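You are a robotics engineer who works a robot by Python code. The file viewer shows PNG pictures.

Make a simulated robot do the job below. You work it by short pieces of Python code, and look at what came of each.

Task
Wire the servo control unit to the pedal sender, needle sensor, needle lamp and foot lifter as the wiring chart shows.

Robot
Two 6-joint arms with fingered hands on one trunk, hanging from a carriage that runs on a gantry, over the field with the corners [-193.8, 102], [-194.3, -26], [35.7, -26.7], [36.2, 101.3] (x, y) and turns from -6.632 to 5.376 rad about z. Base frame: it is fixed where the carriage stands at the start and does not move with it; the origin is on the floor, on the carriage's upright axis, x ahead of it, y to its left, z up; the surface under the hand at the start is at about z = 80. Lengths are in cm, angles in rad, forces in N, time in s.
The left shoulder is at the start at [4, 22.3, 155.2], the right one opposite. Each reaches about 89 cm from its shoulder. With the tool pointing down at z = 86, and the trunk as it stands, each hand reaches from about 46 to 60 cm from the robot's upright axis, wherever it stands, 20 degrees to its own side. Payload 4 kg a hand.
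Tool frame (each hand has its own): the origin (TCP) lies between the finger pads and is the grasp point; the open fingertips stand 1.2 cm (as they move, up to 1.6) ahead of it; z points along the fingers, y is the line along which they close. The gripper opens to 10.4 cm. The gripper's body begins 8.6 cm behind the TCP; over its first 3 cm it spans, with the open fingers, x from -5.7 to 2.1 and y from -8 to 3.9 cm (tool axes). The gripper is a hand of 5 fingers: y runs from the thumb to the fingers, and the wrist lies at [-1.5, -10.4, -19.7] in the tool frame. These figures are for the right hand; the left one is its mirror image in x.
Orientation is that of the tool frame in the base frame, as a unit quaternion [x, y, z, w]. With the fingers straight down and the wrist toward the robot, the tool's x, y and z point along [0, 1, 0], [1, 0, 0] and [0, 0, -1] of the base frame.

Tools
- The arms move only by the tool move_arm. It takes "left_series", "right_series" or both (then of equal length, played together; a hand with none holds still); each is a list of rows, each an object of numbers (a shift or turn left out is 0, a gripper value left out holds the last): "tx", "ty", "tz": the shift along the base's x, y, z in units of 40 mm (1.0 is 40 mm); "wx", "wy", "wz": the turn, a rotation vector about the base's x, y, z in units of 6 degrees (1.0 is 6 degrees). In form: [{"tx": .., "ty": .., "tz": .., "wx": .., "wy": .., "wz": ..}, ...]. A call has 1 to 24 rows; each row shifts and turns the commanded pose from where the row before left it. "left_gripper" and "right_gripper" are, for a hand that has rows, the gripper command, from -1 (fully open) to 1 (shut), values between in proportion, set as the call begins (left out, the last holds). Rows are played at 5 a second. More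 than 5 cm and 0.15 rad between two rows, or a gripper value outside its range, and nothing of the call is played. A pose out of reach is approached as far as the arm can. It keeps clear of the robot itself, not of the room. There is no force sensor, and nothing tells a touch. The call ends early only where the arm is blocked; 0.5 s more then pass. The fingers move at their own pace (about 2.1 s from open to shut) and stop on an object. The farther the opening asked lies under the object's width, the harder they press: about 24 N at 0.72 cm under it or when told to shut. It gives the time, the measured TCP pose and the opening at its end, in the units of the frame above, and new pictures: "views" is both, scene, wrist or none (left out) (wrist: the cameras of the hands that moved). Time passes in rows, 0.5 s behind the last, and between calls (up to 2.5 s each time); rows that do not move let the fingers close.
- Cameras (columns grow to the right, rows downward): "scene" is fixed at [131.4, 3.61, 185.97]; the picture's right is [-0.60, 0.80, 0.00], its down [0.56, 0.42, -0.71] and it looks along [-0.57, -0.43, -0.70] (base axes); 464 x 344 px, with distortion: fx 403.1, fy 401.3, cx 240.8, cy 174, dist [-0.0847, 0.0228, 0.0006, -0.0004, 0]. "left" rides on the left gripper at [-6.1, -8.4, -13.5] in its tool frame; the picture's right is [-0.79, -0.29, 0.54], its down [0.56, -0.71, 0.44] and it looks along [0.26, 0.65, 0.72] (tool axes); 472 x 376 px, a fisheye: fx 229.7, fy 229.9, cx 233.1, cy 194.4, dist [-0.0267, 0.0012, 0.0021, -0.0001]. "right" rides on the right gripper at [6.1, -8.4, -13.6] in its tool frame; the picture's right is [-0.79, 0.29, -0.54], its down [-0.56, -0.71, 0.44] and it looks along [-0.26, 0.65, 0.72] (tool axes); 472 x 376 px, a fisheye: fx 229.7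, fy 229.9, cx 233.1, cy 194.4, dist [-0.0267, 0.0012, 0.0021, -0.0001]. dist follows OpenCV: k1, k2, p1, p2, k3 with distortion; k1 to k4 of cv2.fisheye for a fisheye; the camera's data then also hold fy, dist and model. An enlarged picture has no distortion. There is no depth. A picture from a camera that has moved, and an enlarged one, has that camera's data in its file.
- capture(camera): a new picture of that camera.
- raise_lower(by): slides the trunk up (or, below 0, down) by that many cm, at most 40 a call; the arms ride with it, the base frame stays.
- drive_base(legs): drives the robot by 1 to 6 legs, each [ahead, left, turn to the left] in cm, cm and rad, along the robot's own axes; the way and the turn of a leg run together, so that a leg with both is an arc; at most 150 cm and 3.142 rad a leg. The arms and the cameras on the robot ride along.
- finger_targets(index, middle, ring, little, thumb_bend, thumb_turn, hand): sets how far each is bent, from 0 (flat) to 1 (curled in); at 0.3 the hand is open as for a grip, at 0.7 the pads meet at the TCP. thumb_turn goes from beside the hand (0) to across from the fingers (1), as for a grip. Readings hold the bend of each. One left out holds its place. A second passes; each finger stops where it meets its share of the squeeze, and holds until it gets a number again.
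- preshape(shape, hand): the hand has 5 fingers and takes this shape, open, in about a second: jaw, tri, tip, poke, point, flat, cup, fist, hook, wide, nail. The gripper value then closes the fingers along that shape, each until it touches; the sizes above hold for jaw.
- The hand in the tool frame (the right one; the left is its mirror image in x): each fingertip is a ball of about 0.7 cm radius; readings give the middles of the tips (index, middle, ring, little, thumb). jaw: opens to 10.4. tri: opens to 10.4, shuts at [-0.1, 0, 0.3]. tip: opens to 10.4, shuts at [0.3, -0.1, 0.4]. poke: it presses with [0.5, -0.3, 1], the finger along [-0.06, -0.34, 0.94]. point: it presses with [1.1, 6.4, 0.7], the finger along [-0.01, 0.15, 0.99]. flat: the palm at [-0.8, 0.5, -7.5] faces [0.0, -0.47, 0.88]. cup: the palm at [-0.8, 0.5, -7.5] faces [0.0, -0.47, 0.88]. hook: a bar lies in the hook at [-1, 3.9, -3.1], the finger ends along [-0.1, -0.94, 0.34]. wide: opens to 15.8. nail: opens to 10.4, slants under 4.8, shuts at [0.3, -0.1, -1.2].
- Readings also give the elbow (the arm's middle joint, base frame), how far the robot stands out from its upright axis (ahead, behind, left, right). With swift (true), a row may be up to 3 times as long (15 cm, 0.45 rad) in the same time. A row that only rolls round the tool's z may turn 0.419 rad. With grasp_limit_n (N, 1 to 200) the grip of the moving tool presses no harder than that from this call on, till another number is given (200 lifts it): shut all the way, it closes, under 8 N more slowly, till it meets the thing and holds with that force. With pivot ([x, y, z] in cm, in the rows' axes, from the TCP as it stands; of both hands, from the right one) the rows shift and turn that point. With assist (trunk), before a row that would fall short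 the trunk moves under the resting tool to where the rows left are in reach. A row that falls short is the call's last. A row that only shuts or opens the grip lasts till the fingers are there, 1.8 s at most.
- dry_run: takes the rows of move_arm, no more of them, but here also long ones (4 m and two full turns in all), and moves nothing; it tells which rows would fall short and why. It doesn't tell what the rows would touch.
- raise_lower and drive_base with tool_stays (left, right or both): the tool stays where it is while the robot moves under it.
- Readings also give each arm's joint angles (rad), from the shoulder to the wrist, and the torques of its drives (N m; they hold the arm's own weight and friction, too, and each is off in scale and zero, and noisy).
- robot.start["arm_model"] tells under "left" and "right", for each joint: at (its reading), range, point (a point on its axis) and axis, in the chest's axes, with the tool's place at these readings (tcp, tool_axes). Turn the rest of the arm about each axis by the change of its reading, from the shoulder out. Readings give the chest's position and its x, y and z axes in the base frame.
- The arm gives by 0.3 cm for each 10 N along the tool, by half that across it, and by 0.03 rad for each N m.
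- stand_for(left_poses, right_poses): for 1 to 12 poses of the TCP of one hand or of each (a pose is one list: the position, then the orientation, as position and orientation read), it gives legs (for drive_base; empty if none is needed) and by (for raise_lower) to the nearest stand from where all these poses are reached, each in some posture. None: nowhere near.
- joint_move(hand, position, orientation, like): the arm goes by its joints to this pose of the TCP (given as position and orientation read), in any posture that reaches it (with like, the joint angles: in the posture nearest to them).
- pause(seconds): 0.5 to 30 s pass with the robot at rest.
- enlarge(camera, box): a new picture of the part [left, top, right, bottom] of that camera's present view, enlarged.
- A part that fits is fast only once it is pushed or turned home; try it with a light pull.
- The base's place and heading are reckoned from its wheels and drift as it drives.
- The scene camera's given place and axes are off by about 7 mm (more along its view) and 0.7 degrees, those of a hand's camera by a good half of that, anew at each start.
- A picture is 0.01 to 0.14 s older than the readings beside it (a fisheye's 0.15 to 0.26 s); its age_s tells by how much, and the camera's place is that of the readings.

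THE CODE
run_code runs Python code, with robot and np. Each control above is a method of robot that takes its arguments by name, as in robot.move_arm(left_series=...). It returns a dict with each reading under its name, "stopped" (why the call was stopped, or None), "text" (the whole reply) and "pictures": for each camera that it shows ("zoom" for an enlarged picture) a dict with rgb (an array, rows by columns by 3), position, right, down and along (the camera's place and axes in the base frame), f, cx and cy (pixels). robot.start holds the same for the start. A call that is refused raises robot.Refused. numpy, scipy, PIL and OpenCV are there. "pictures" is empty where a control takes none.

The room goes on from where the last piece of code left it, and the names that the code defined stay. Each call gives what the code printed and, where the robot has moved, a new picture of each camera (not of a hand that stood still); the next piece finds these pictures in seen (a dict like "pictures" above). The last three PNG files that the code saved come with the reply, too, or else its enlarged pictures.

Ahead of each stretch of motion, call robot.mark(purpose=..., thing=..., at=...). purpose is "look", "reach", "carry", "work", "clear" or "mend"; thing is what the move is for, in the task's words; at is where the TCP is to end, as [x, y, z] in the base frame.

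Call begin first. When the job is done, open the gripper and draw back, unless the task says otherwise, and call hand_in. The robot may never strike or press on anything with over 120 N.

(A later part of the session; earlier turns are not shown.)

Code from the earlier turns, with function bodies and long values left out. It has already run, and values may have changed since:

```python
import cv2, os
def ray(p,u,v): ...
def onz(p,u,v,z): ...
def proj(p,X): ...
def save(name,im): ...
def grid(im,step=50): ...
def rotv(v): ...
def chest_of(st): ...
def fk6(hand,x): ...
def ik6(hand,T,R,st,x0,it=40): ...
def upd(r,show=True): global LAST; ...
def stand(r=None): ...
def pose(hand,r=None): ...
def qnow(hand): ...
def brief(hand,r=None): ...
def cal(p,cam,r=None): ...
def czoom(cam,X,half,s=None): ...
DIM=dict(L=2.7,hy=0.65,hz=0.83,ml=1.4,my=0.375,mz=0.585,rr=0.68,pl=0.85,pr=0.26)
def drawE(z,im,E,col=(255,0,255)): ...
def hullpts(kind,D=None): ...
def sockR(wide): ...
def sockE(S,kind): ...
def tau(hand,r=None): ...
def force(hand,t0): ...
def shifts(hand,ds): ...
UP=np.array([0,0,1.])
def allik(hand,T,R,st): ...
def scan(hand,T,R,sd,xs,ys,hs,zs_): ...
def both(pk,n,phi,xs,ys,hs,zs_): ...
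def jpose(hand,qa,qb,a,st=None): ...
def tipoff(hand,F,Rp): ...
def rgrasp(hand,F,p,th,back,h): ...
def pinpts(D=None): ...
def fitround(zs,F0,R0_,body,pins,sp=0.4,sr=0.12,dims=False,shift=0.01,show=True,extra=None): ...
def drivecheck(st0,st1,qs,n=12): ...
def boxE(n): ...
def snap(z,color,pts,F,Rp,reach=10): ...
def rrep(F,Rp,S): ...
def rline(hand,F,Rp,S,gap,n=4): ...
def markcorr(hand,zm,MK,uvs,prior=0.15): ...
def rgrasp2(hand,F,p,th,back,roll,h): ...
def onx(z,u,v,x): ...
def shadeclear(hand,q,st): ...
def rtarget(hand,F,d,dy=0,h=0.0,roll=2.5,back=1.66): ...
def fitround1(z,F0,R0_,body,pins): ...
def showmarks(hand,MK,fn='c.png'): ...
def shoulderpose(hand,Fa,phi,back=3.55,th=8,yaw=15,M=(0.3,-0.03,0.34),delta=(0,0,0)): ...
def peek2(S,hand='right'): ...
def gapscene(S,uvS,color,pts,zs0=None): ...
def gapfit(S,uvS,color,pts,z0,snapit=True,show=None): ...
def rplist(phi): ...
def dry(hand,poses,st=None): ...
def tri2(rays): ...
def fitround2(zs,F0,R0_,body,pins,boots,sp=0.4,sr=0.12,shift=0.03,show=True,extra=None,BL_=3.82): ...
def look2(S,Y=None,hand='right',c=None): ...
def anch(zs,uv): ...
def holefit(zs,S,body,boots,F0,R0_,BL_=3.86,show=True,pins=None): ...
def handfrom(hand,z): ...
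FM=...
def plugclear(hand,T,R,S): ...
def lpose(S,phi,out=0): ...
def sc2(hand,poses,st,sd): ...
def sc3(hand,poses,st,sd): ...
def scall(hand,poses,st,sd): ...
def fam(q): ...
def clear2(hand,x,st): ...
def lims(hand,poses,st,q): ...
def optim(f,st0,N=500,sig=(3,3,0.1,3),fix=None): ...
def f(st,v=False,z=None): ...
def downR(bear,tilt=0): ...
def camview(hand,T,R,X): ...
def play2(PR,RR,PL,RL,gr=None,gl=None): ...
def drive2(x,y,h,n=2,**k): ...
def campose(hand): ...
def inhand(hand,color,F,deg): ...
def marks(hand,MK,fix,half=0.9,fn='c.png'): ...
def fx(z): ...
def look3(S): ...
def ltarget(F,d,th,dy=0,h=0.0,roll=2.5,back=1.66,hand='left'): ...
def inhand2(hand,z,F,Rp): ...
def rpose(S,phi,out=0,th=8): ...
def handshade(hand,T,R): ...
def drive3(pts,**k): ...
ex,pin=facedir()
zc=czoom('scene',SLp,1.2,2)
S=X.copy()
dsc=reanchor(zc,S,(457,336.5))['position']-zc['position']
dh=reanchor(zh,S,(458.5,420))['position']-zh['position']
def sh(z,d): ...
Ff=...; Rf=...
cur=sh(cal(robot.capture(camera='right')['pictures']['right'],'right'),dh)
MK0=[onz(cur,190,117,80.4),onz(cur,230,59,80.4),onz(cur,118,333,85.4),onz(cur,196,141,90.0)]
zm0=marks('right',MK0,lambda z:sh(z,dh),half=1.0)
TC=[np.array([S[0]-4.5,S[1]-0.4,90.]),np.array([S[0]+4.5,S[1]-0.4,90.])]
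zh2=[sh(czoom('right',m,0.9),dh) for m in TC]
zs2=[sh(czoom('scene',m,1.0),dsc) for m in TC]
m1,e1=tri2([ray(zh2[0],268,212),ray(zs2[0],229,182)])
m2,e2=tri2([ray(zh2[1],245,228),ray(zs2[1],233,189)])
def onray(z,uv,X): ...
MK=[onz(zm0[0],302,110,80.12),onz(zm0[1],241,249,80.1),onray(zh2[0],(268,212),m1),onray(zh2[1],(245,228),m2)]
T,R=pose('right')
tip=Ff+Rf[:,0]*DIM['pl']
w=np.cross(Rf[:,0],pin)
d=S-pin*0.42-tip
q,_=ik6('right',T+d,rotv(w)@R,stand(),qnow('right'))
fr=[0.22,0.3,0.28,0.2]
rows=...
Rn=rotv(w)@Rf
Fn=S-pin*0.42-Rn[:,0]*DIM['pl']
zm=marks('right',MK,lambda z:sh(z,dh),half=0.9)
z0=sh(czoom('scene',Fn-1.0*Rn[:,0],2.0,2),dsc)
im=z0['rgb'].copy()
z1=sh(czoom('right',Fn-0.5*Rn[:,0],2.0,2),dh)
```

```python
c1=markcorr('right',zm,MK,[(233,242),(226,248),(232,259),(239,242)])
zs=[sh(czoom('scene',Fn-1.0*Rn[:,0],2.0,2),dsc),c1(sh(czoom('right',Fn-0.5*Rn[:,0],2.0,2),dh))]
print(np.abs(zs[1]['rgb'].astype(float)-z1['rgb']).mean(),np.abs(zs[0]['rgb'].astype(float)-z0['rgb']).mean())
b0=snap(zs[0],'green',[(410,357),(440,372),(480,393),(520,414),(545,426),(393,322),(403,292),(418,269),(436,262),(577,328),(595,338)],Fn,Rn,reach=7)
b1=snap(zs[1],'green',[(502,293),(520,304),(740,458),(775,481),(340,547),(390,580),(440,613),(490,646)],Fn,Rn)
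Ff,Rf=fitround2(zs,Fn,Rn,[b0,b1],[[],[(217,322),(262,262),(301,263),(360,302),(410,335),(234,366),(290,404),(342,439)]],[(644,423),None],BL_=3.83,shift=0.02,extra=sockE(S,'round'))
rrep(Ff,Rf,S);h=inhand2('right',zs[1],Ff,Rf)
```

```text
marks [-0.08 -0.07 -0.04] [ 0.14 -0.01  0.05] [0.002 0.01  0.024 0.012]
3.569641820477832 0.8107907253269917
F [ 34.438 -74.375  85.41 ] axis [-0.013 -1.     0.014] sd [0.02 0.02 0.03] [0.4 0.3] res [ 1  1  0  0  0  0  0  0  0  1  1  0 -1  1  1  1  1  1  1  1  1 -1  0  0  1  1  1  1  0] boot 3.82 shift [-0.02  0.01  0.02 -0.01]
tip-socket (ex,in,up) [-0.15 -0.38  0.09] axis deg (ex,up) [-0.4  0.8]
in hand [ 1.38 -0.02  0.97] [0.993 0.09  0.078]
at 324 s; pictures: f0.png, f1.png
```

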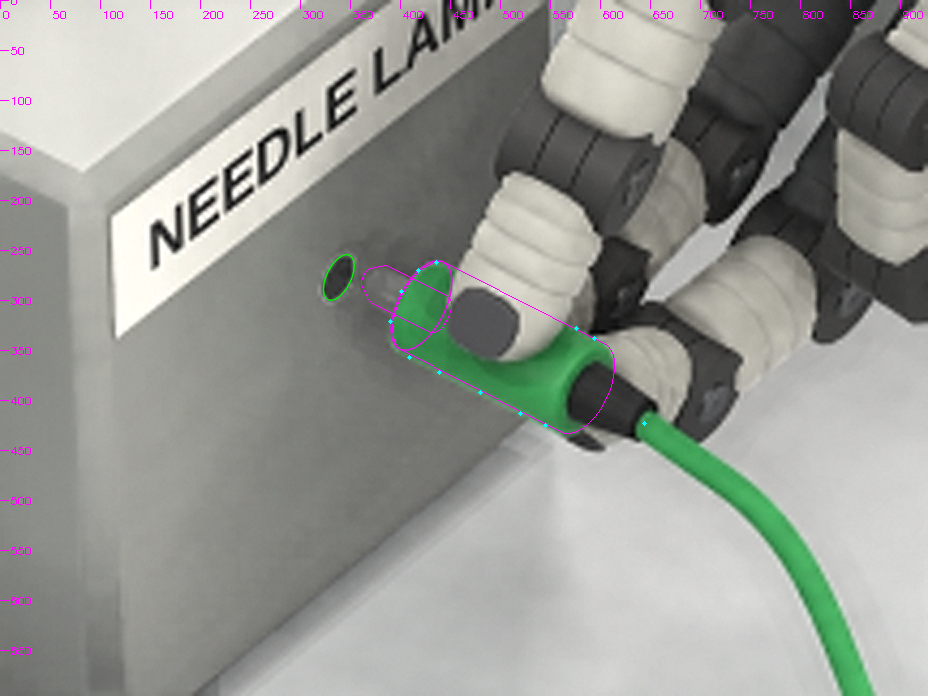

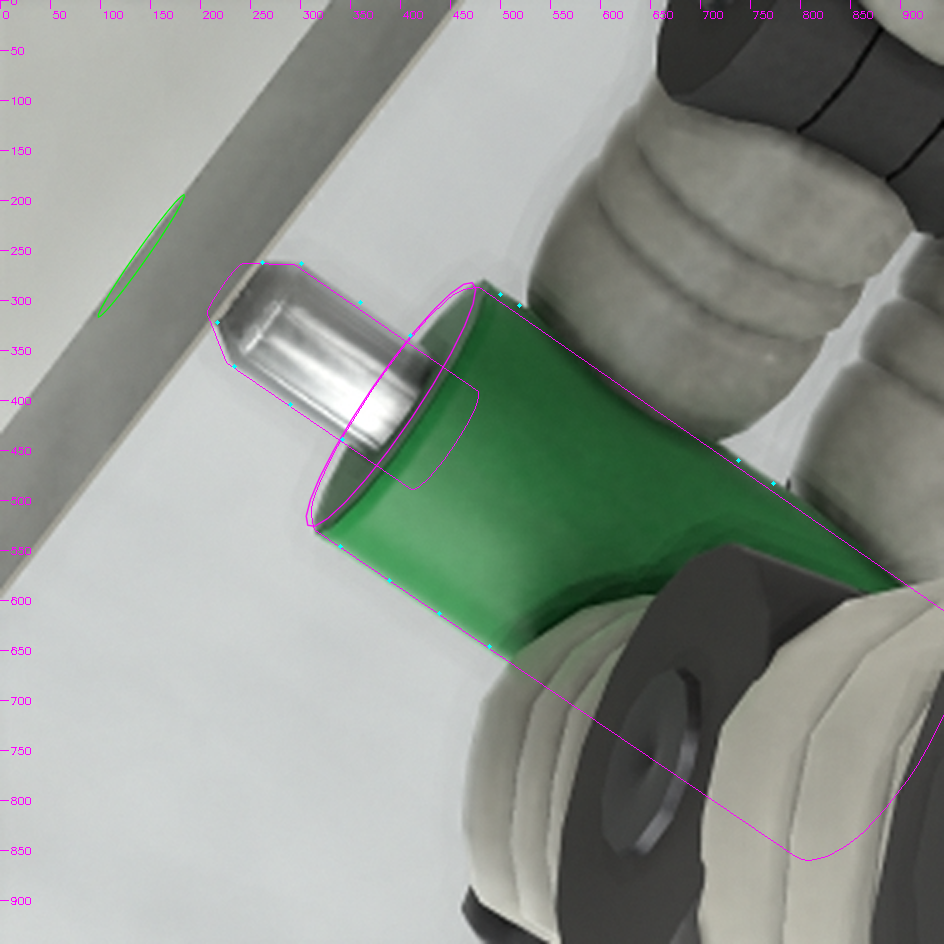

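```python
c,Rc=chest_of(stand());t,r_,P_,A_=fk6('right',qnow('right'));B=np.c_[ex,pin,UP]
J=(np.cross(A_,t-P_))@Rc.T@B;Jw=A_@Rc.T@B
print(J.round(1));print(Jw.round(2))
for K in([1,1,1,1,1,1],[1,1,1,1,.3,.3],[1,1,.5,.5,.15,.15],[1,1,.5,.25,.1,.1],[1,1,1,.3,.3,.3]):
    C=J.T@np.diag(1/np.array(K))@J;v=C[:,1];W=Jw.T@np.diag(1/np.array(K))@J;print(K,(v/v[1]).round(2),np.degrees(W[:,1]/v[1]).round(2))
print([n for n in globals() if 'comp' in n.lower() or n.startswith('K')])
```

```text
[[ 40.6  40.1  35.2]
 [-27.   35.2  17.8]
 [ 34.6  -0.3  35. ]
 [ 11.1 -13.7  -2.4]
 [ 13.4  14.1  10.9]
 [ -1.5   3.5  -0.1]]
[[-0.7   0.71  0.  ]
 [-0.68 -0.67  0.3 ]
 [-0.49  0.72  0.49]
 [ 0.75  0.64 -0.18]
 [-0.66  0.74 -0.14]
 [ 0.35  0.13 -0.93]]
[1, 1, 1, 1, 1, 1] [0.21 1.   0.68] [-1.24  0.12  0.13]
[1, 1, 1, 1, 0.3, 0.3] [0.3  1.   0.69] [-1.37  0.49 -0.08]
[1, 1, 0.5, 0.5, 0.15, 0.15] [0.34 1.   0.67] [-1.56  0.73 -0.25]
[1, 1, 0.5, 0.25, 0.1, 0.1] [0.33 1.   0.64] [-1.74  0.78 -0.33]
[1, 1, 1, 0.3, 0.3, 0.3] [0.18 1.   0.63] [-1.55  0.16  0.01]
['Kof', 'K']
at 324 s; pictures: none, as the robot has not moved
```

```python
robot.mark(purpose='work',thing='green lead plug into the needle lamp socket',at=[34.0,-74.1,85.7])
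d=0.15*ex-0.09*UP+0.22*pin;Tb=pose('right')[0]
shifts('right',[d*0.6,d*0.4,0*d]);brief('right');print((pose('right')[0]-Tb)@B);t0=tau('right')
Fn=Ff+d;Rn=Rf
zm=marks('right',MK,lambda z:sh(z,dh),half=0.9)
z0=sh(czoom('scene',Fn-1.0*Rn[:,0],2.0,2),dsc);im=z0['rgb'].copy()
for M in(hullpts('round'),pinpts(DIM)):cv2.polylines(im,[cv2.convexHull(np.round(proj(z0,M@Rn.T+Fn)).astype(np.int32))],True,(255,0,255),1)
drawE(z0,im,sockE(S,'round'),(0,255,0));save('a.png',grid(im))
z1=sh(czoom('right',Fn-0.5*Rn[:,0],2.0,2),dh);save('b.png',grid(z1['rgb']))
```

```text
t 325.1 pos [33.93, -73.09, 85.73] open 0.3 q [-0.29   0.541  1.7    0.682 -1.038  2.372] chest [34.93, -16.12, 142.84] stopped None
 tips [[0.63, 0.87, 0.4], [-1.02, 0.71, 0.26], [-2.64, -0.42, -6.55], [-4.28, -0.72, -7.02], [0.05, -1.23, 0.34]] bend [0.69, 0.7, 1.0, 1.0, 0.68, 1.0] tau [5.96, 5.04, 0.93, 4.99, -0.89, 0.41, -0.09]
[ 0.132  0.319 -0.11 ]
[230.4 233.7]
[224.2 235.9]
[223.1 236.9]
[239.1 225.3]
at 325 s; pictures: scene, c.png, a.png, b.png
```

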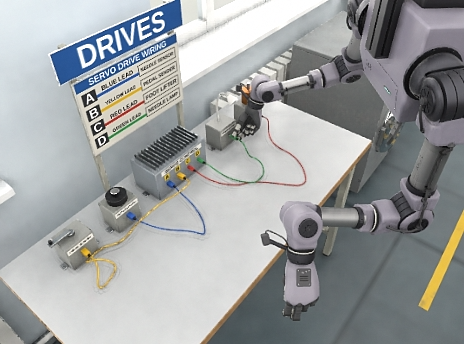

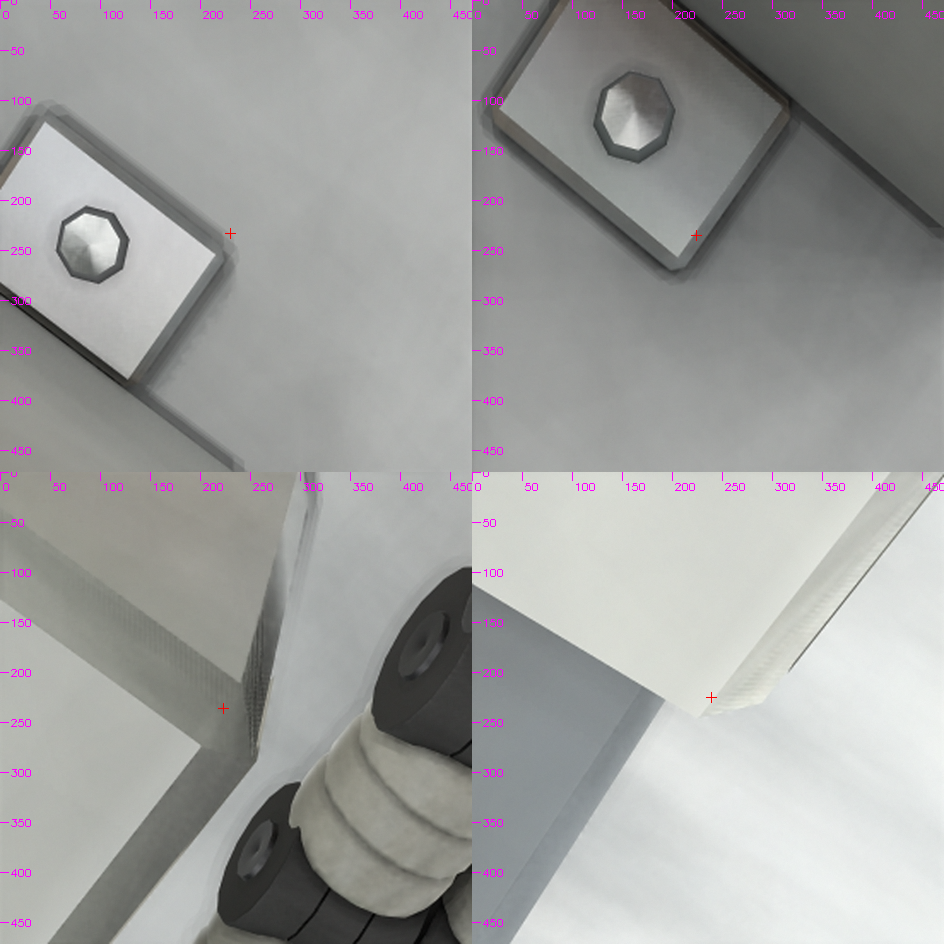

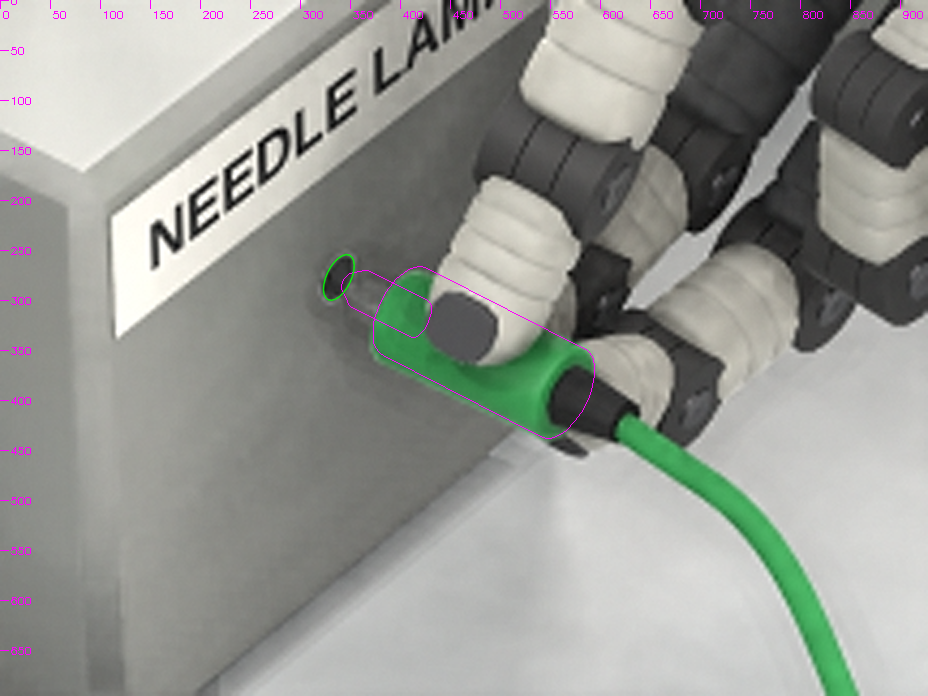

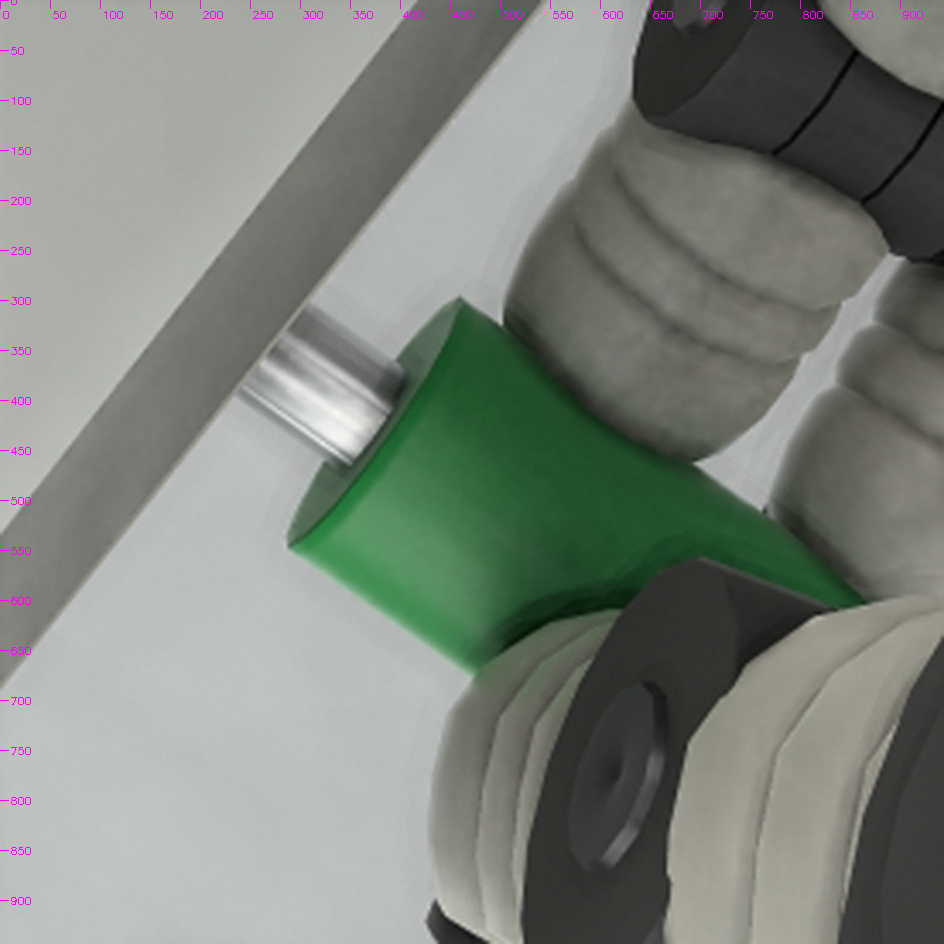

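```python
c1=markcorr('right',zm,MK,[(217,255),(206,257),(201,274),(226,245)])
zs=[z0,c1(z1)]
b0=snap(zs[0],'green',[(392,363),(420,377),(460,398),(500,419),(525,431),(373,326),(383,297),(398,274),(416,268),(557,334),(575,343)],Fn,Rn,reach=7)
b1=snap(zs[1],'green',[(478,310),(495,322),(715,476),(750,499),(310,562),(360,595),(410,628),(460,661)],Fn,Rn)
Ff,Rf=fitround2(zs,Fn,Rn,[b0,b1],[[],[(320,311),(385,355),(250,407),(315,452)]],[(623,428),None],BL_=3.82,shift=0.02,extra=sockE(S,'round'))
rrep(Ff,Rf,S);h=inhand2('right',zs[1],Ff,Rf)
```

```text
marks [-0.25 -0.01  0.02] [ 0.09 -0.06 -0.06] [0.015 0.021 0.017 0.011]
F [ 34.529 -74.659  85.206] axis [-0.009 -1.    -0.001] sd [0.02 0.03 0.03] [0.4 0.4] res [ 1  1  0  0  0  0  0  0 -1  1  2  1 -2  2  2  1  1  2  2  2  2  0  1  0  0] boot 3.80 shift [-0.01  0.01  0.01 -0.01]
tip-socket (ex,in,up) [-0.05 -0.1  -0.13] axis deg (ex,up) [-0.2 -0. ]
in hand [1.49 0.07 1.08] [0.992 0.1   0.082]
at 325 s; pictures: f0.png, f1.png
```

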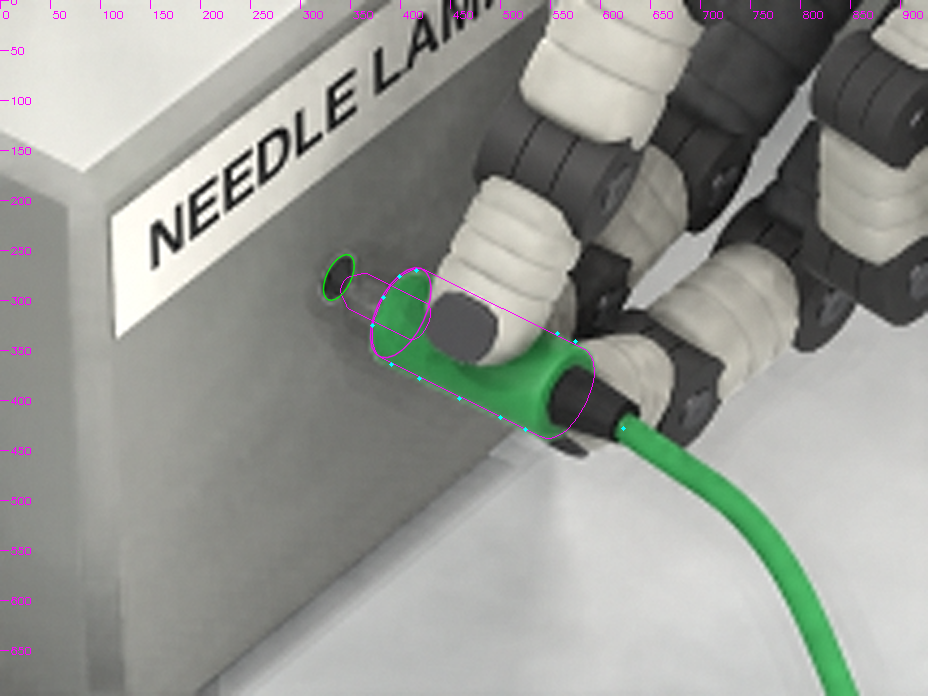

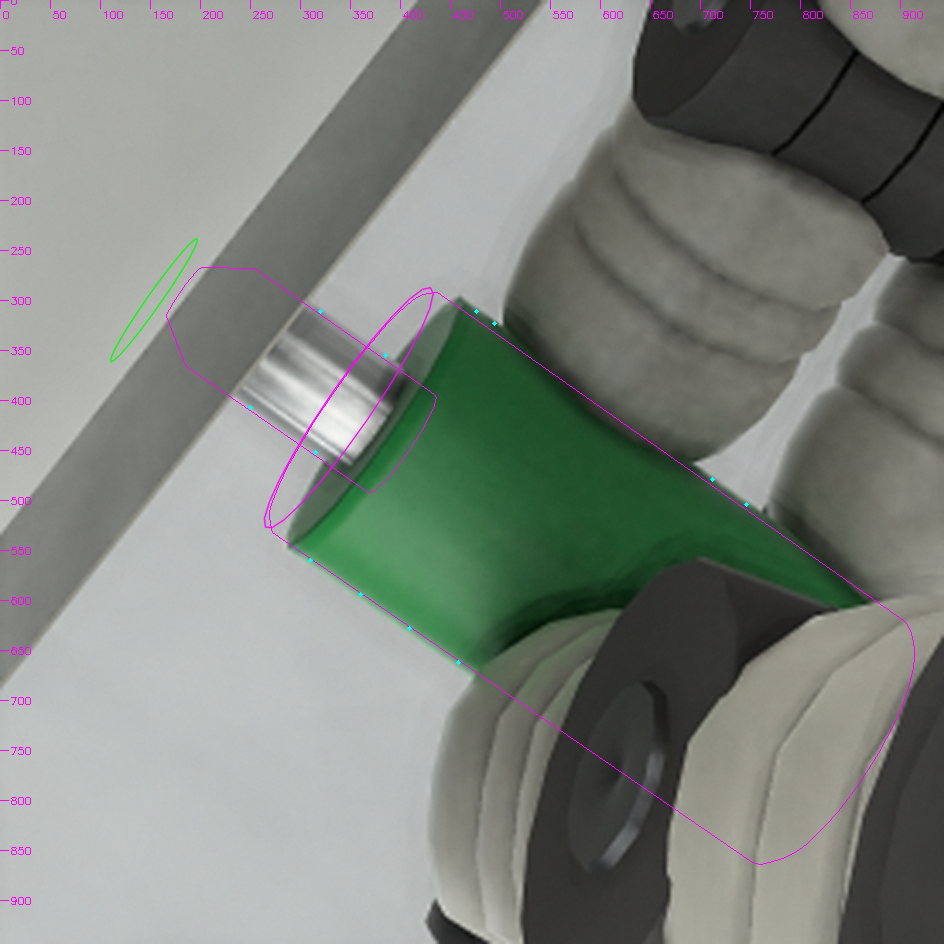

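```python
cv_=pin+0.25*ex+0.58*UP;Tb=pose('right')[0]
shifts('right',[0.07*ex+0.14*UP+0.04*pin,0.14*pin,0.16*pin+0.03*UP,0.2*cv_,0*pin]);brief('right');print((pose('right')[0]-Tb)@B);force('right',t0)
Fn=S-0.68*pin;Rn=Rf
def peekL(Fn,Rn):
    global zm,z0,z1
    zm=marks('right',MK,lambda z:sh(z,dh),half=0.9)
    z0=sh(czoom('scene',S-2.0*pin,2.0,2),dsc);im=z0['rgb'].copy()
    for M in(hullpts('round'),):cv2.polylines(im,[cv2.convexHull(np.round(proj(z0,M@Rn.T+Fn)).astype(np.int32))],True,(255,0,255),1)
    drawE(z0,im,sockE(S,'round'),(0,255,0));save('a.png',grid(im))
    z1=sh(czoom('right',Fn-0.9*Rn[:,0],2.4,2),dh);save('b.png',grid(z1['rgb']))
peekL(Fn,Rn)
```

```text
t 326.1 pos [33.95, -73.49, 85.95] open 0.3 q [-0.276  0.546  1.691  0.691 -1.045  2.368] chest [34.89, -16.08, 142.83] stopped None
 tips [[0.63, 0.87, 0.4], [-1.02, 0.71, 0.26], [-2.64, -0.42, -6.55], [-4.28, -0.72, -7.02], [0.03, -1.34, 0.29]] bend [0.69, 0.7, 1.0, 1.0, 0.68, 1.0] tau [8.15, 5.72, 0.86, 5.82, -1.04, 1.48, -0.05]
[0.022 0.4   0.22 ]
force by the hand (ex,in,up) N [2.1 3.3 0.3]
[232.7 236.3]
[227.3 238.4]
[224.  235.8]
[238.7 224.6]
at 326 s; pictures: scene, right, c.png, a.png, b.png
```

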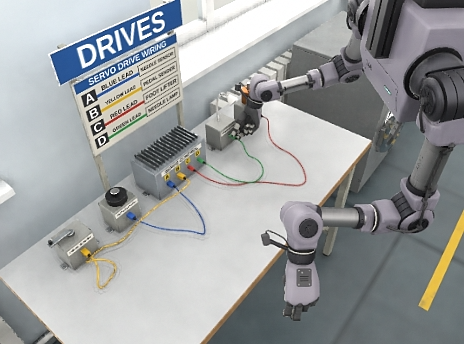

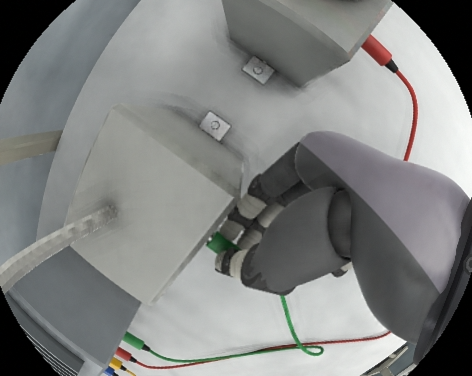

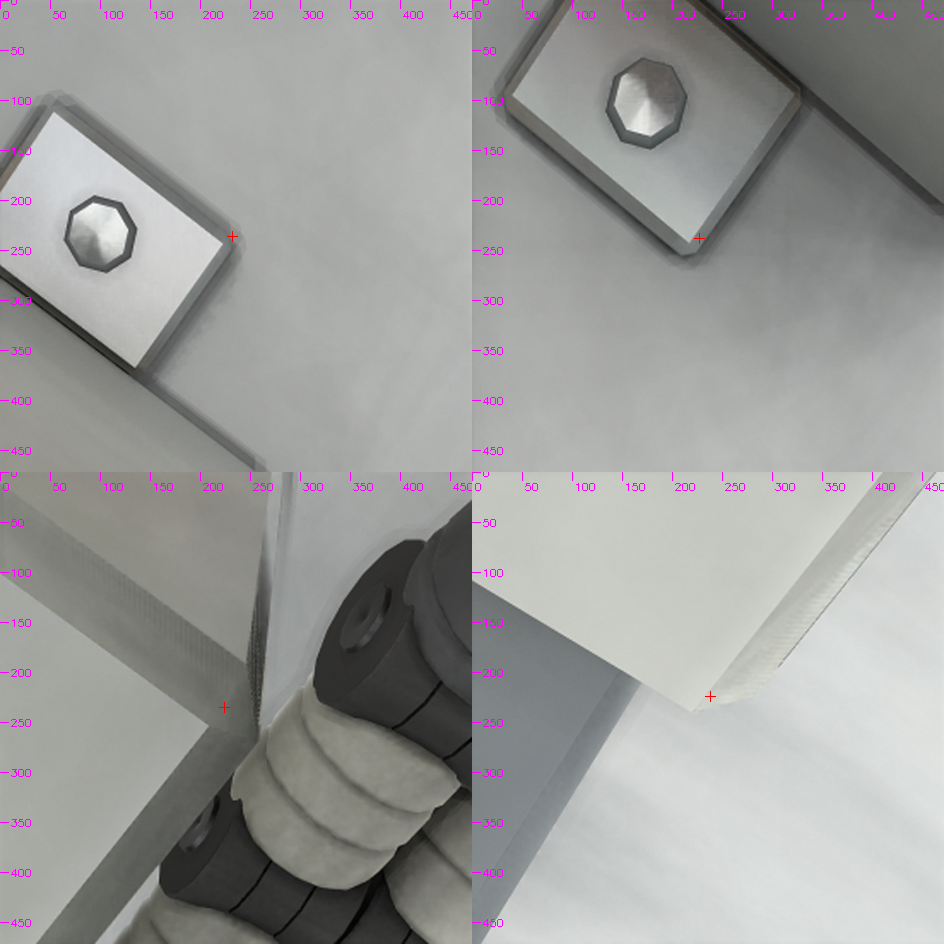

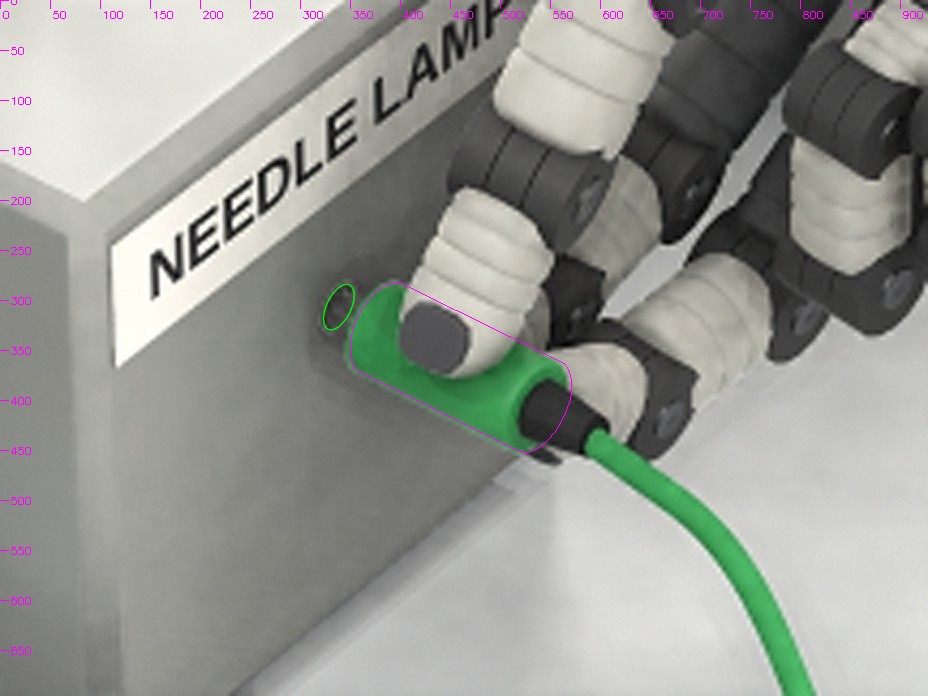

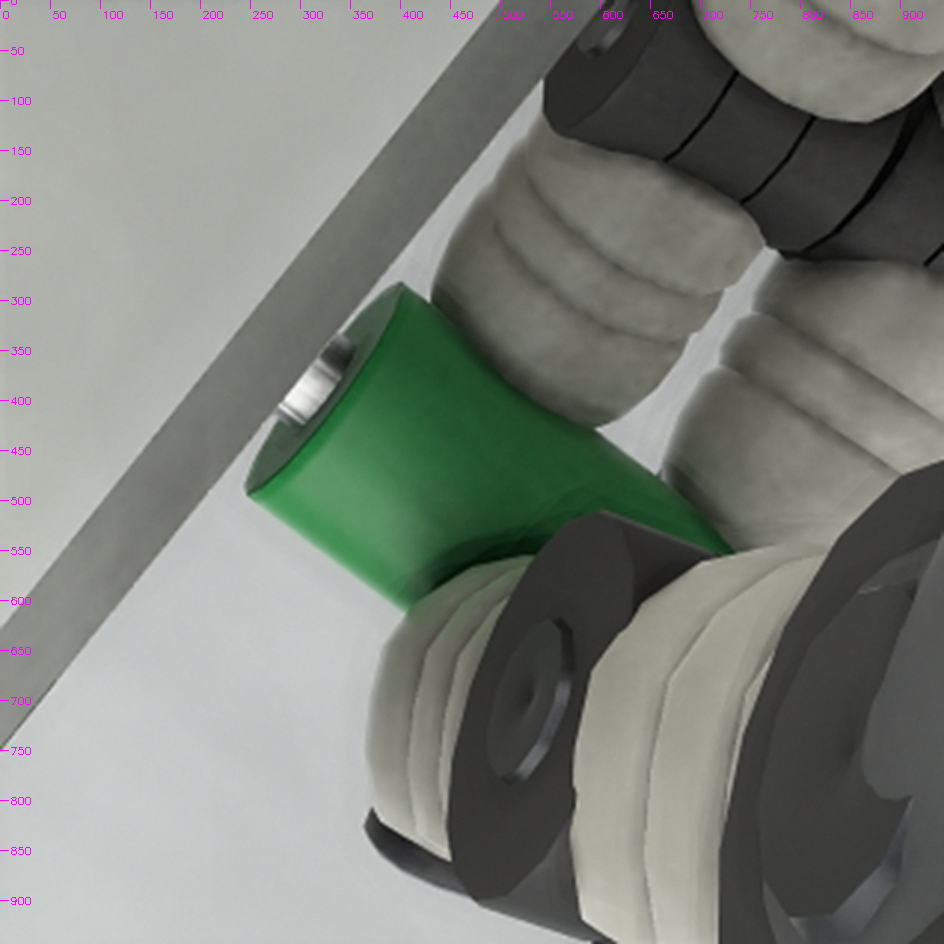

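```python
c1=markcorr('right',zm,MK,[(223,243),(218,243),(210,254),(221,240)])
zz=c1(z1);T,R=campose('right')
print(FM.round(2))
X=T+FM[:,:3]@R.T;print(((S-X)@pin-FM[:,3]).round(2))
zw=c1(sh(czoom('right',S-1.5*pin-2.0*ex+1.0*UP,4.0,2),dh));im=zw['rgb'].copy()
for x,r in zip(X,FM[:,3]):
    u=proj(zw,x)[0];rr=r*zw['f']/((x-zw['position'])@zw['along']);cv2.circle(im,(int(u[0]),int(u[1])),int(rr),(255,0,255),1)
save('a.png',grid(im));print(zw['position'],S)
```

```text
marks [-0.12  0.04 -0.08] [ 0.08 -0.03  0.04] [0.005 0.008 0.016 0.01 ]
[[ 0.65  1.75  0.42  0.7 ]
 [ 0.8   2.6  -0.7   0.75]
 [ 0.9   3.3  -1.8   0.95]
 [ 1.1   3.6  -3.6   0.85]
 [ 1.3   3.7  -5.5   1.1 ]
 [-1.    1.8   0.42  0.7 ]
 [-1.    2.7  -0.7   0.75]
 [-1.    3.5  -1.9   0.95]
 [-1.    3.8  -3.7   0.85]
 [-1.    3.9  -5.7   1.1 ]
 [-3.    2.9  -3.5   1.  ]
 [-5.    2.5  -4.4   1.  ]]
[ 0.63  0.45  0.18  0.2  -0.1   2.27  2.23  2.05  2.28  2.18  4.18  6.27]
[ 26.986 -77.545  99.665] [ 34.569 -75.68   85.335]
at 326 s; pictures: a.png
```

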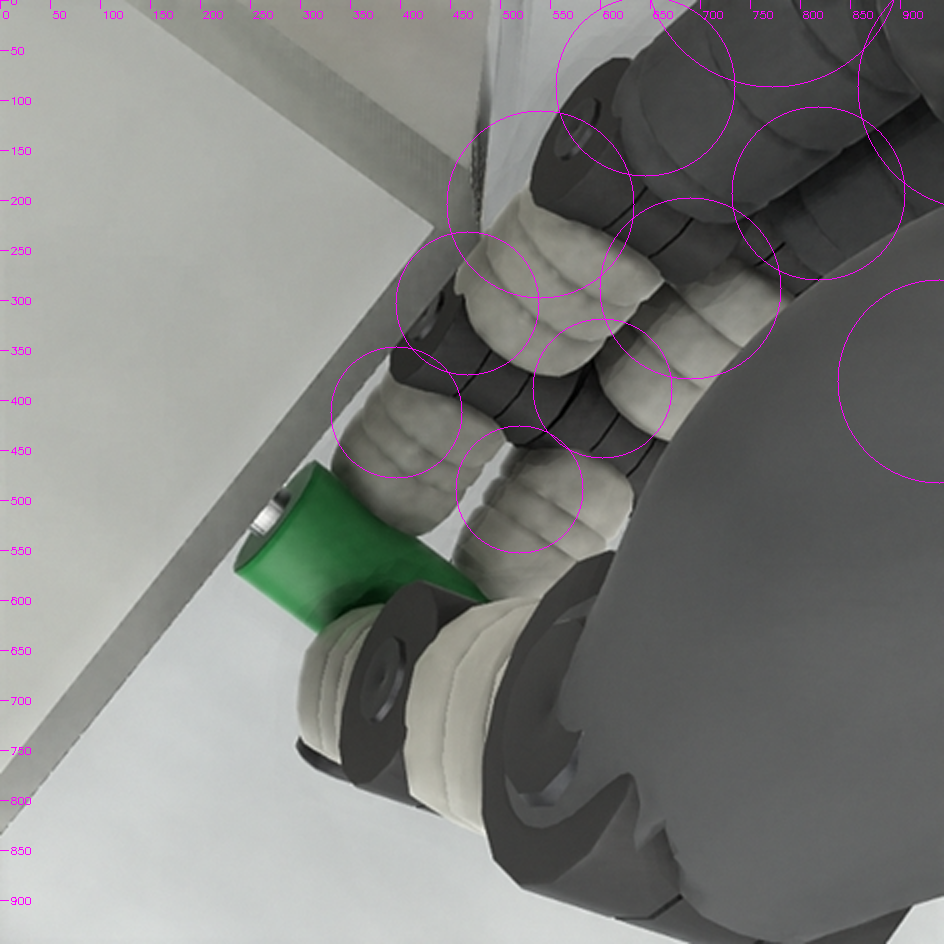

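```python
for nm,uv,zz_ in(('plug front',(276,516),85.335),('DIP rivet',(430,318),84.0),('DIP edge',(389,360),84.6),('PIP rivet',(578,128),84.0),('PIP edge',(531,180),84.8),('tip side',(332,470),85.0),('mid phal',(455,285),84.3)):
    for dz in(-0.5,0,0.5):
        X=onz(zw,*uv,zz_+dz);print(nm,dz,((X-S)@B).round(2),end=' | ')
    print()
```

```text
plug front -0.5 [ 0.31 -0.92 -0.5 ] | plug front 0 [ 0.05 -0.82 -0.  ] | plug front 0.5 [-0.22 -0.73  0.5 ] | 
DIP rivet -0.5 [-1.97 -1.11 -1.84] | DIP rivet 0 [-2.15 -1.02 -1.34] | DIP rivet 0.5 [-2.32 -0.92 -0.84] | 
DIP edge -0.5 [-1.54 -0.94 -1.24] | DIP edge 0 [-1.73 -0.85 -0.74] | DIP edge 0.5 [-1.92 -0.76 -0.24] | 
PIP rivet -0.5 [-4.61 -1.06 -1.84] | PIP rivet 0 [-4.7  -0.97 -1.34] | PIP rivet 0.5 [-4.79 -0.88 -0.84] | 
PIP edge -0.5 [-4.05 -0.88 -1.04] | PIP edge 0 [-4.16 -0.78 -0.54] | PIP edge 0.5 [-4.28 -0.69 -0.04] | 
tip side -0.5 [-0.32 -1.14 -0.84] | tip side 0 [-0.56 -1.04 -0.34] | tip side 0.5 [-0.8  -0.93  0.16] | 
mid phal -0.5 [-2.54 -1.04 -1.54] | mid phal 0 [-2.7  -0.95 -1.04] | mid phal 0.5 [-2.85 -0.85 -0.54] |
at 326 s; pictures: none, as the robot has not moved
```

```python
def push(fr,dvec,wvec,zeros=1):
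    T=pose('right')[0]
    rows=[dict(tx=float(dvec[0]*f/4),ty=float(dvec[1]*f/4),tz=float(dvec[2]*f/4),wx=float(wvec[0]*f/6),wy=float(wvec[1]*f/6),wz=float(wvec[2]*f/6)) for f in fr]+[dict(tx=0.)]*zeros
    T_,R_=pose('right');pv=R_@np.array([2.0,-0.15,0.7])
    return upd(robot.move_arm(right_series=rows,pivot=[float(x) for x in pv]))
Tb=pose('right')[0]
push([0.3,0.35,0.35],1.05*(pin+0.2*ex+0.55*UP),-2.5*UP-1.1*ex);brief('right');print((pose('right')[0]-Tb)@B);force('right',t0)
Fn=S-0.3*pin;Rn=rotv(np.radians(-2.5)*UP)@Rf
peekL(Fn,Rn)
```

```text
t 327.4 pos [34.05, -73.83, 85.97] open 0.3 q [-0.272  0.541  1.696  0.654 -1.045  2.421] chest [34.88, -15.97, 142.81] stopped None
 tips [[0.6, 1.05, 0.38], [-1.02, 0.71, 0.26], [-2.64, -0.42, -6.55], [-4.28, -0.72, -7.02], [0.08, -1.18, 0.31]] bend [0.68, 0.7, 1.0, 1.0, 0.68, 1.0] tau [15.61, 8.26, 0.89, 7.22, -2.78, 4.94, 0.27]
[0.102 0.339 0.02 ]
force by the hand (ex,in,up) N [ 9.5 18.5 -3.2]
[228.7 237.7]
[227.2 238. ]
[224.7 234.9]
[231.  230.7]
at 327 s; pictures: scene, right, c.png, a.png, b.png
```

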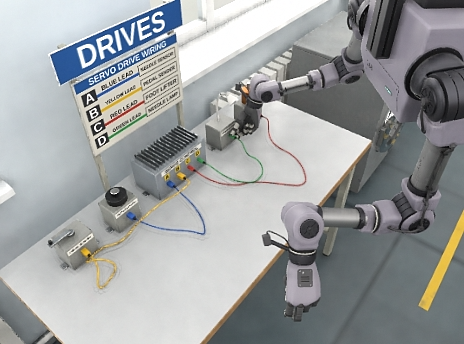

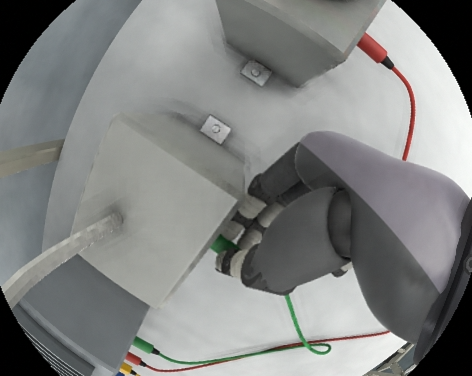

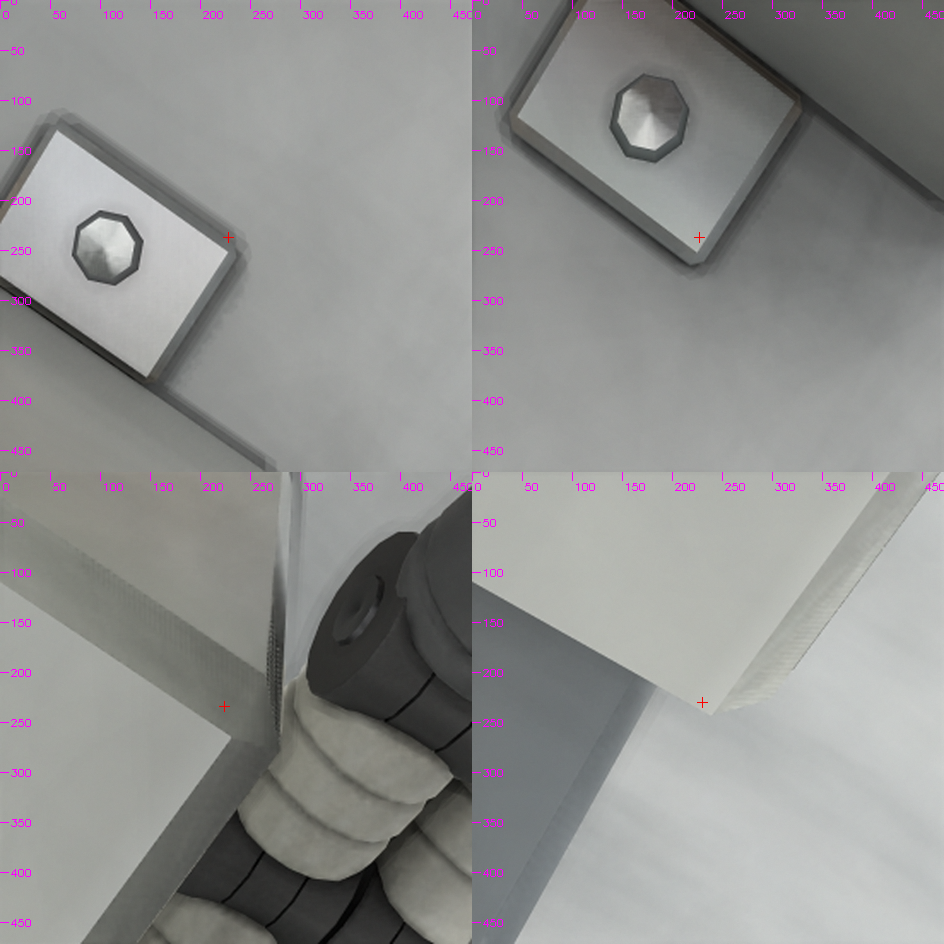

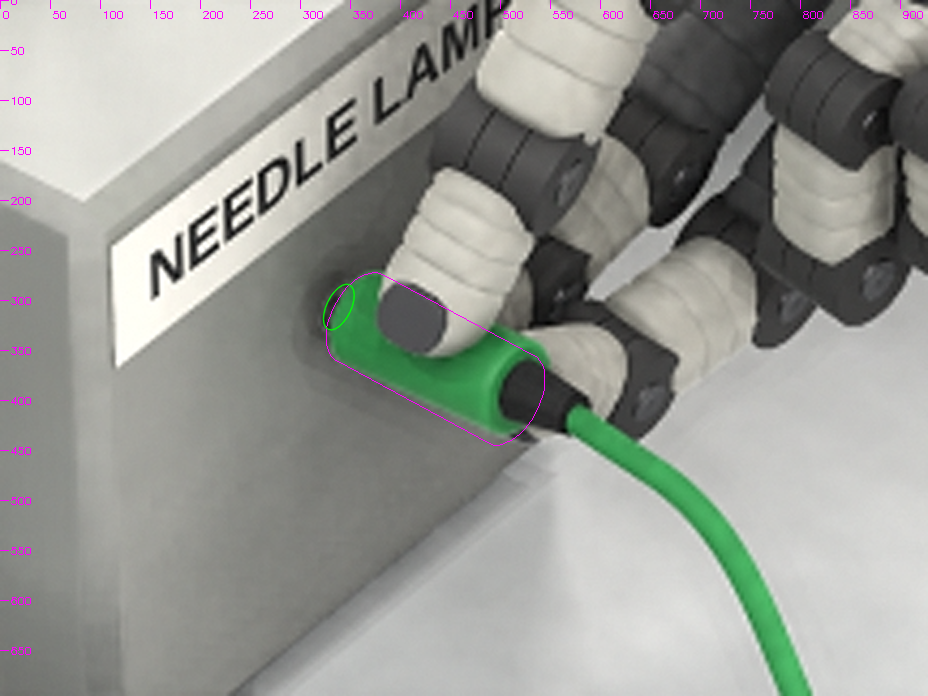

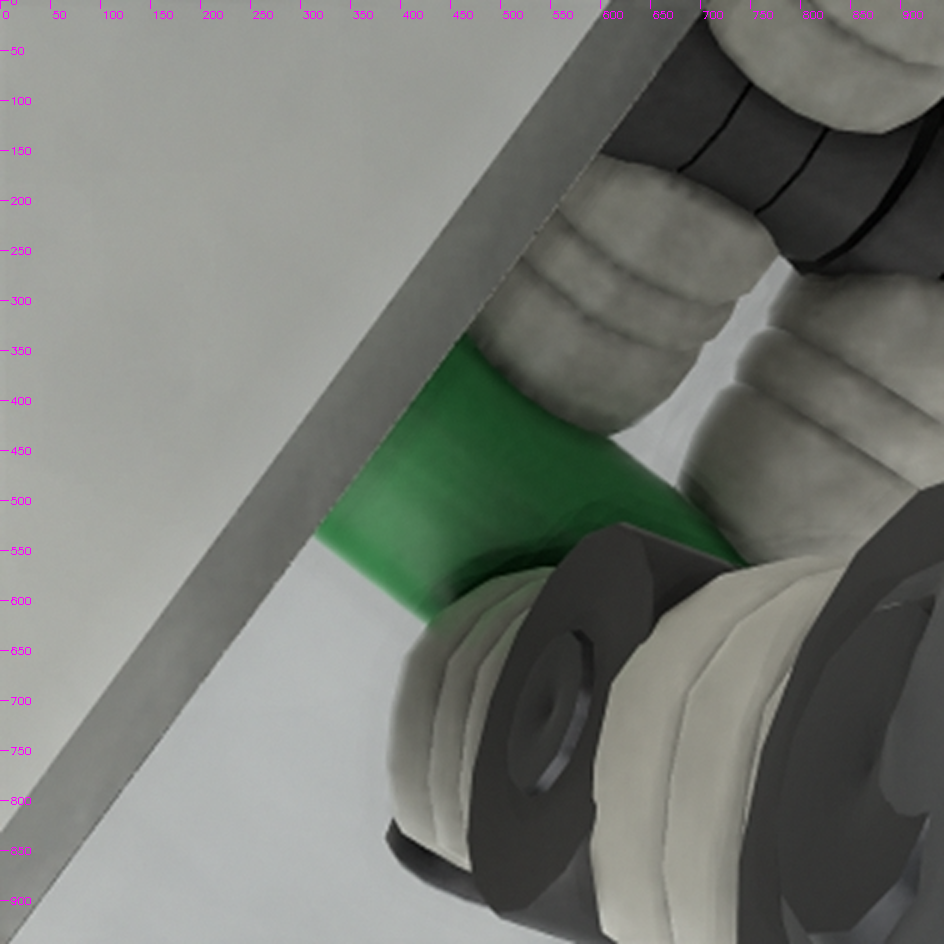

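```python
c1=markcorr('right',zm,MK,[(229,250),(226,253),(232,264),(239,243)])
zs=[z0,c1(z1)]
b0=snap(zs[0],'green',[(350,363),(380,378),(420,397),(460,417),(485,429),(329,330),(338,302),(354,278),(371,272),(508,330),(528,340)],Fn,Rn,reach=7)
b1=snap(zs[1],'green',[(630,449),(665,473),(335,548),(370,574),(410,605)],Fn,Rn)
Ff,Rf=holefit(zs,S,[b0,b1],[(577,417),None],Fn,Rn,BL_=3.82)
```

```text
marks [-0.12 -0.1   0.04] [ 0.21 -0.09  0.  ] [0.01  0.011 0.028 0.011]
gap 0.41+-0.03 front [ 0.06 -0.41  0.08] mid [ 0.12 -1.9   0.19] axis deg (ex,up) [-2.2 -4.1] sd [0.5 0.5] res [ 0  0  0  0  0  0  0  0  0  1  0  0 -1  0  0  0  0  1  0  0  1  1  0  0  0  0  0]
at 327 s; pictures: f0.png, f1.png
```

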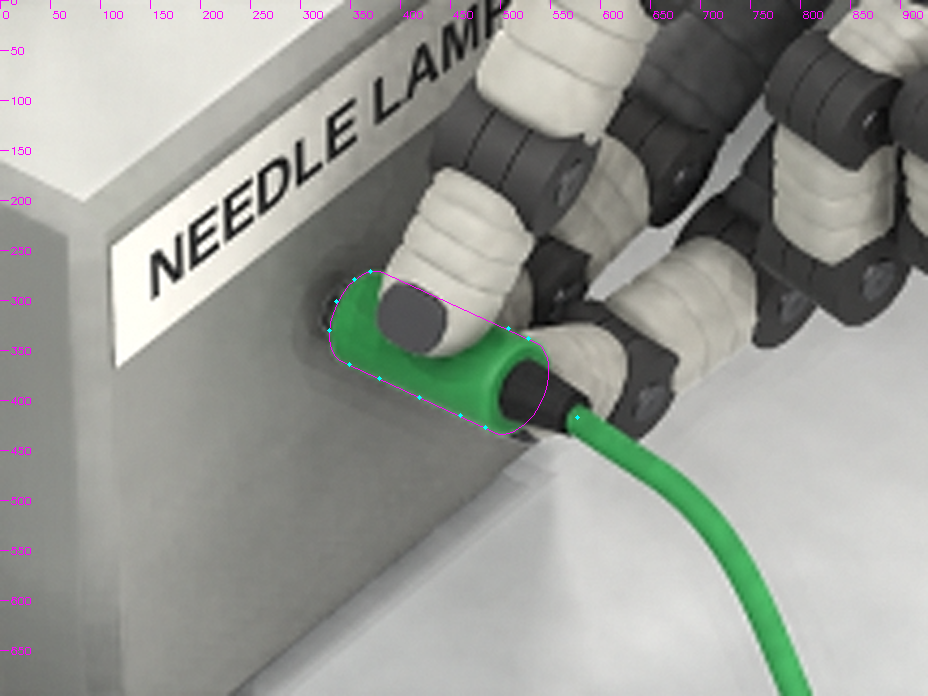

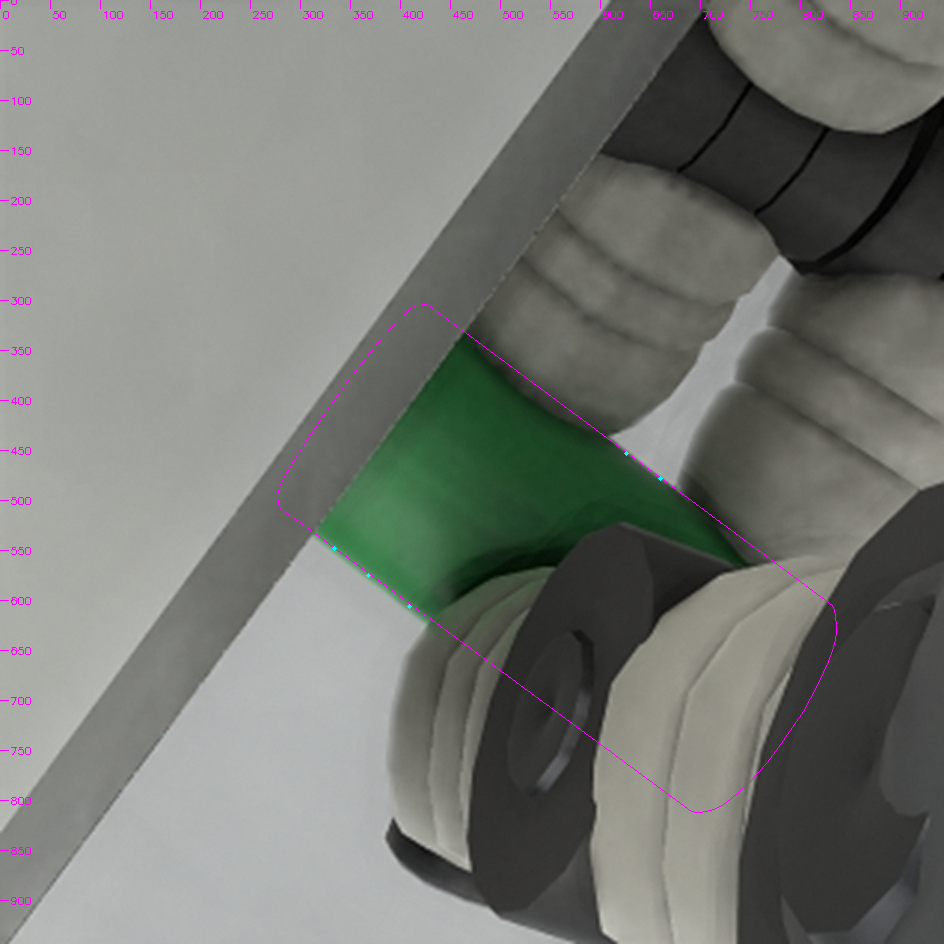

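```python
Tb=pose('right')[0]
push([0.35,0.35,0.3],0.72*pin-0.2*ex+0.0*UP,0*UP);brief('right');print((pose('right')[0]-Tb)@B);force('right',t0)
Fn=S-0.0*pin;Rn=rotv(np.radians(-2)*UP)@sockR(UP)
peekL(Fn,Rn)
```

```text
t 328.5 pos [33.84, -74.31, 86.03] open 0.25 q [-0.26   0.548  1.677  0.668 -1.04   2.416] chest [34.87, -15.96, 142.82] stopped None
 tips [[0.6, 0.81, 0.42], [-1.02, 0.71, 0.26], [-2.64, -0.42, -6.55], [-4.28, -0.72, -7.02], [-0.16, -1.05, 0.29]] bend [0.7, 0.7, 1.0, 1.0, 0.68, 1.0] tau [14.88, 8.56, 0.81, 6.93, -2.89, 5.02, 0.26]
[-0.207  0.481  0.06 ]
force by the hand (ex,in,up) N [ 8.1 18.  -2.8]
[231.6 238.1]
[230.1 237.2]
[228.5 235.3]
[233.8 228.4]
at 329 s; pictures: scene, right, c.png, a.png, b.png
```

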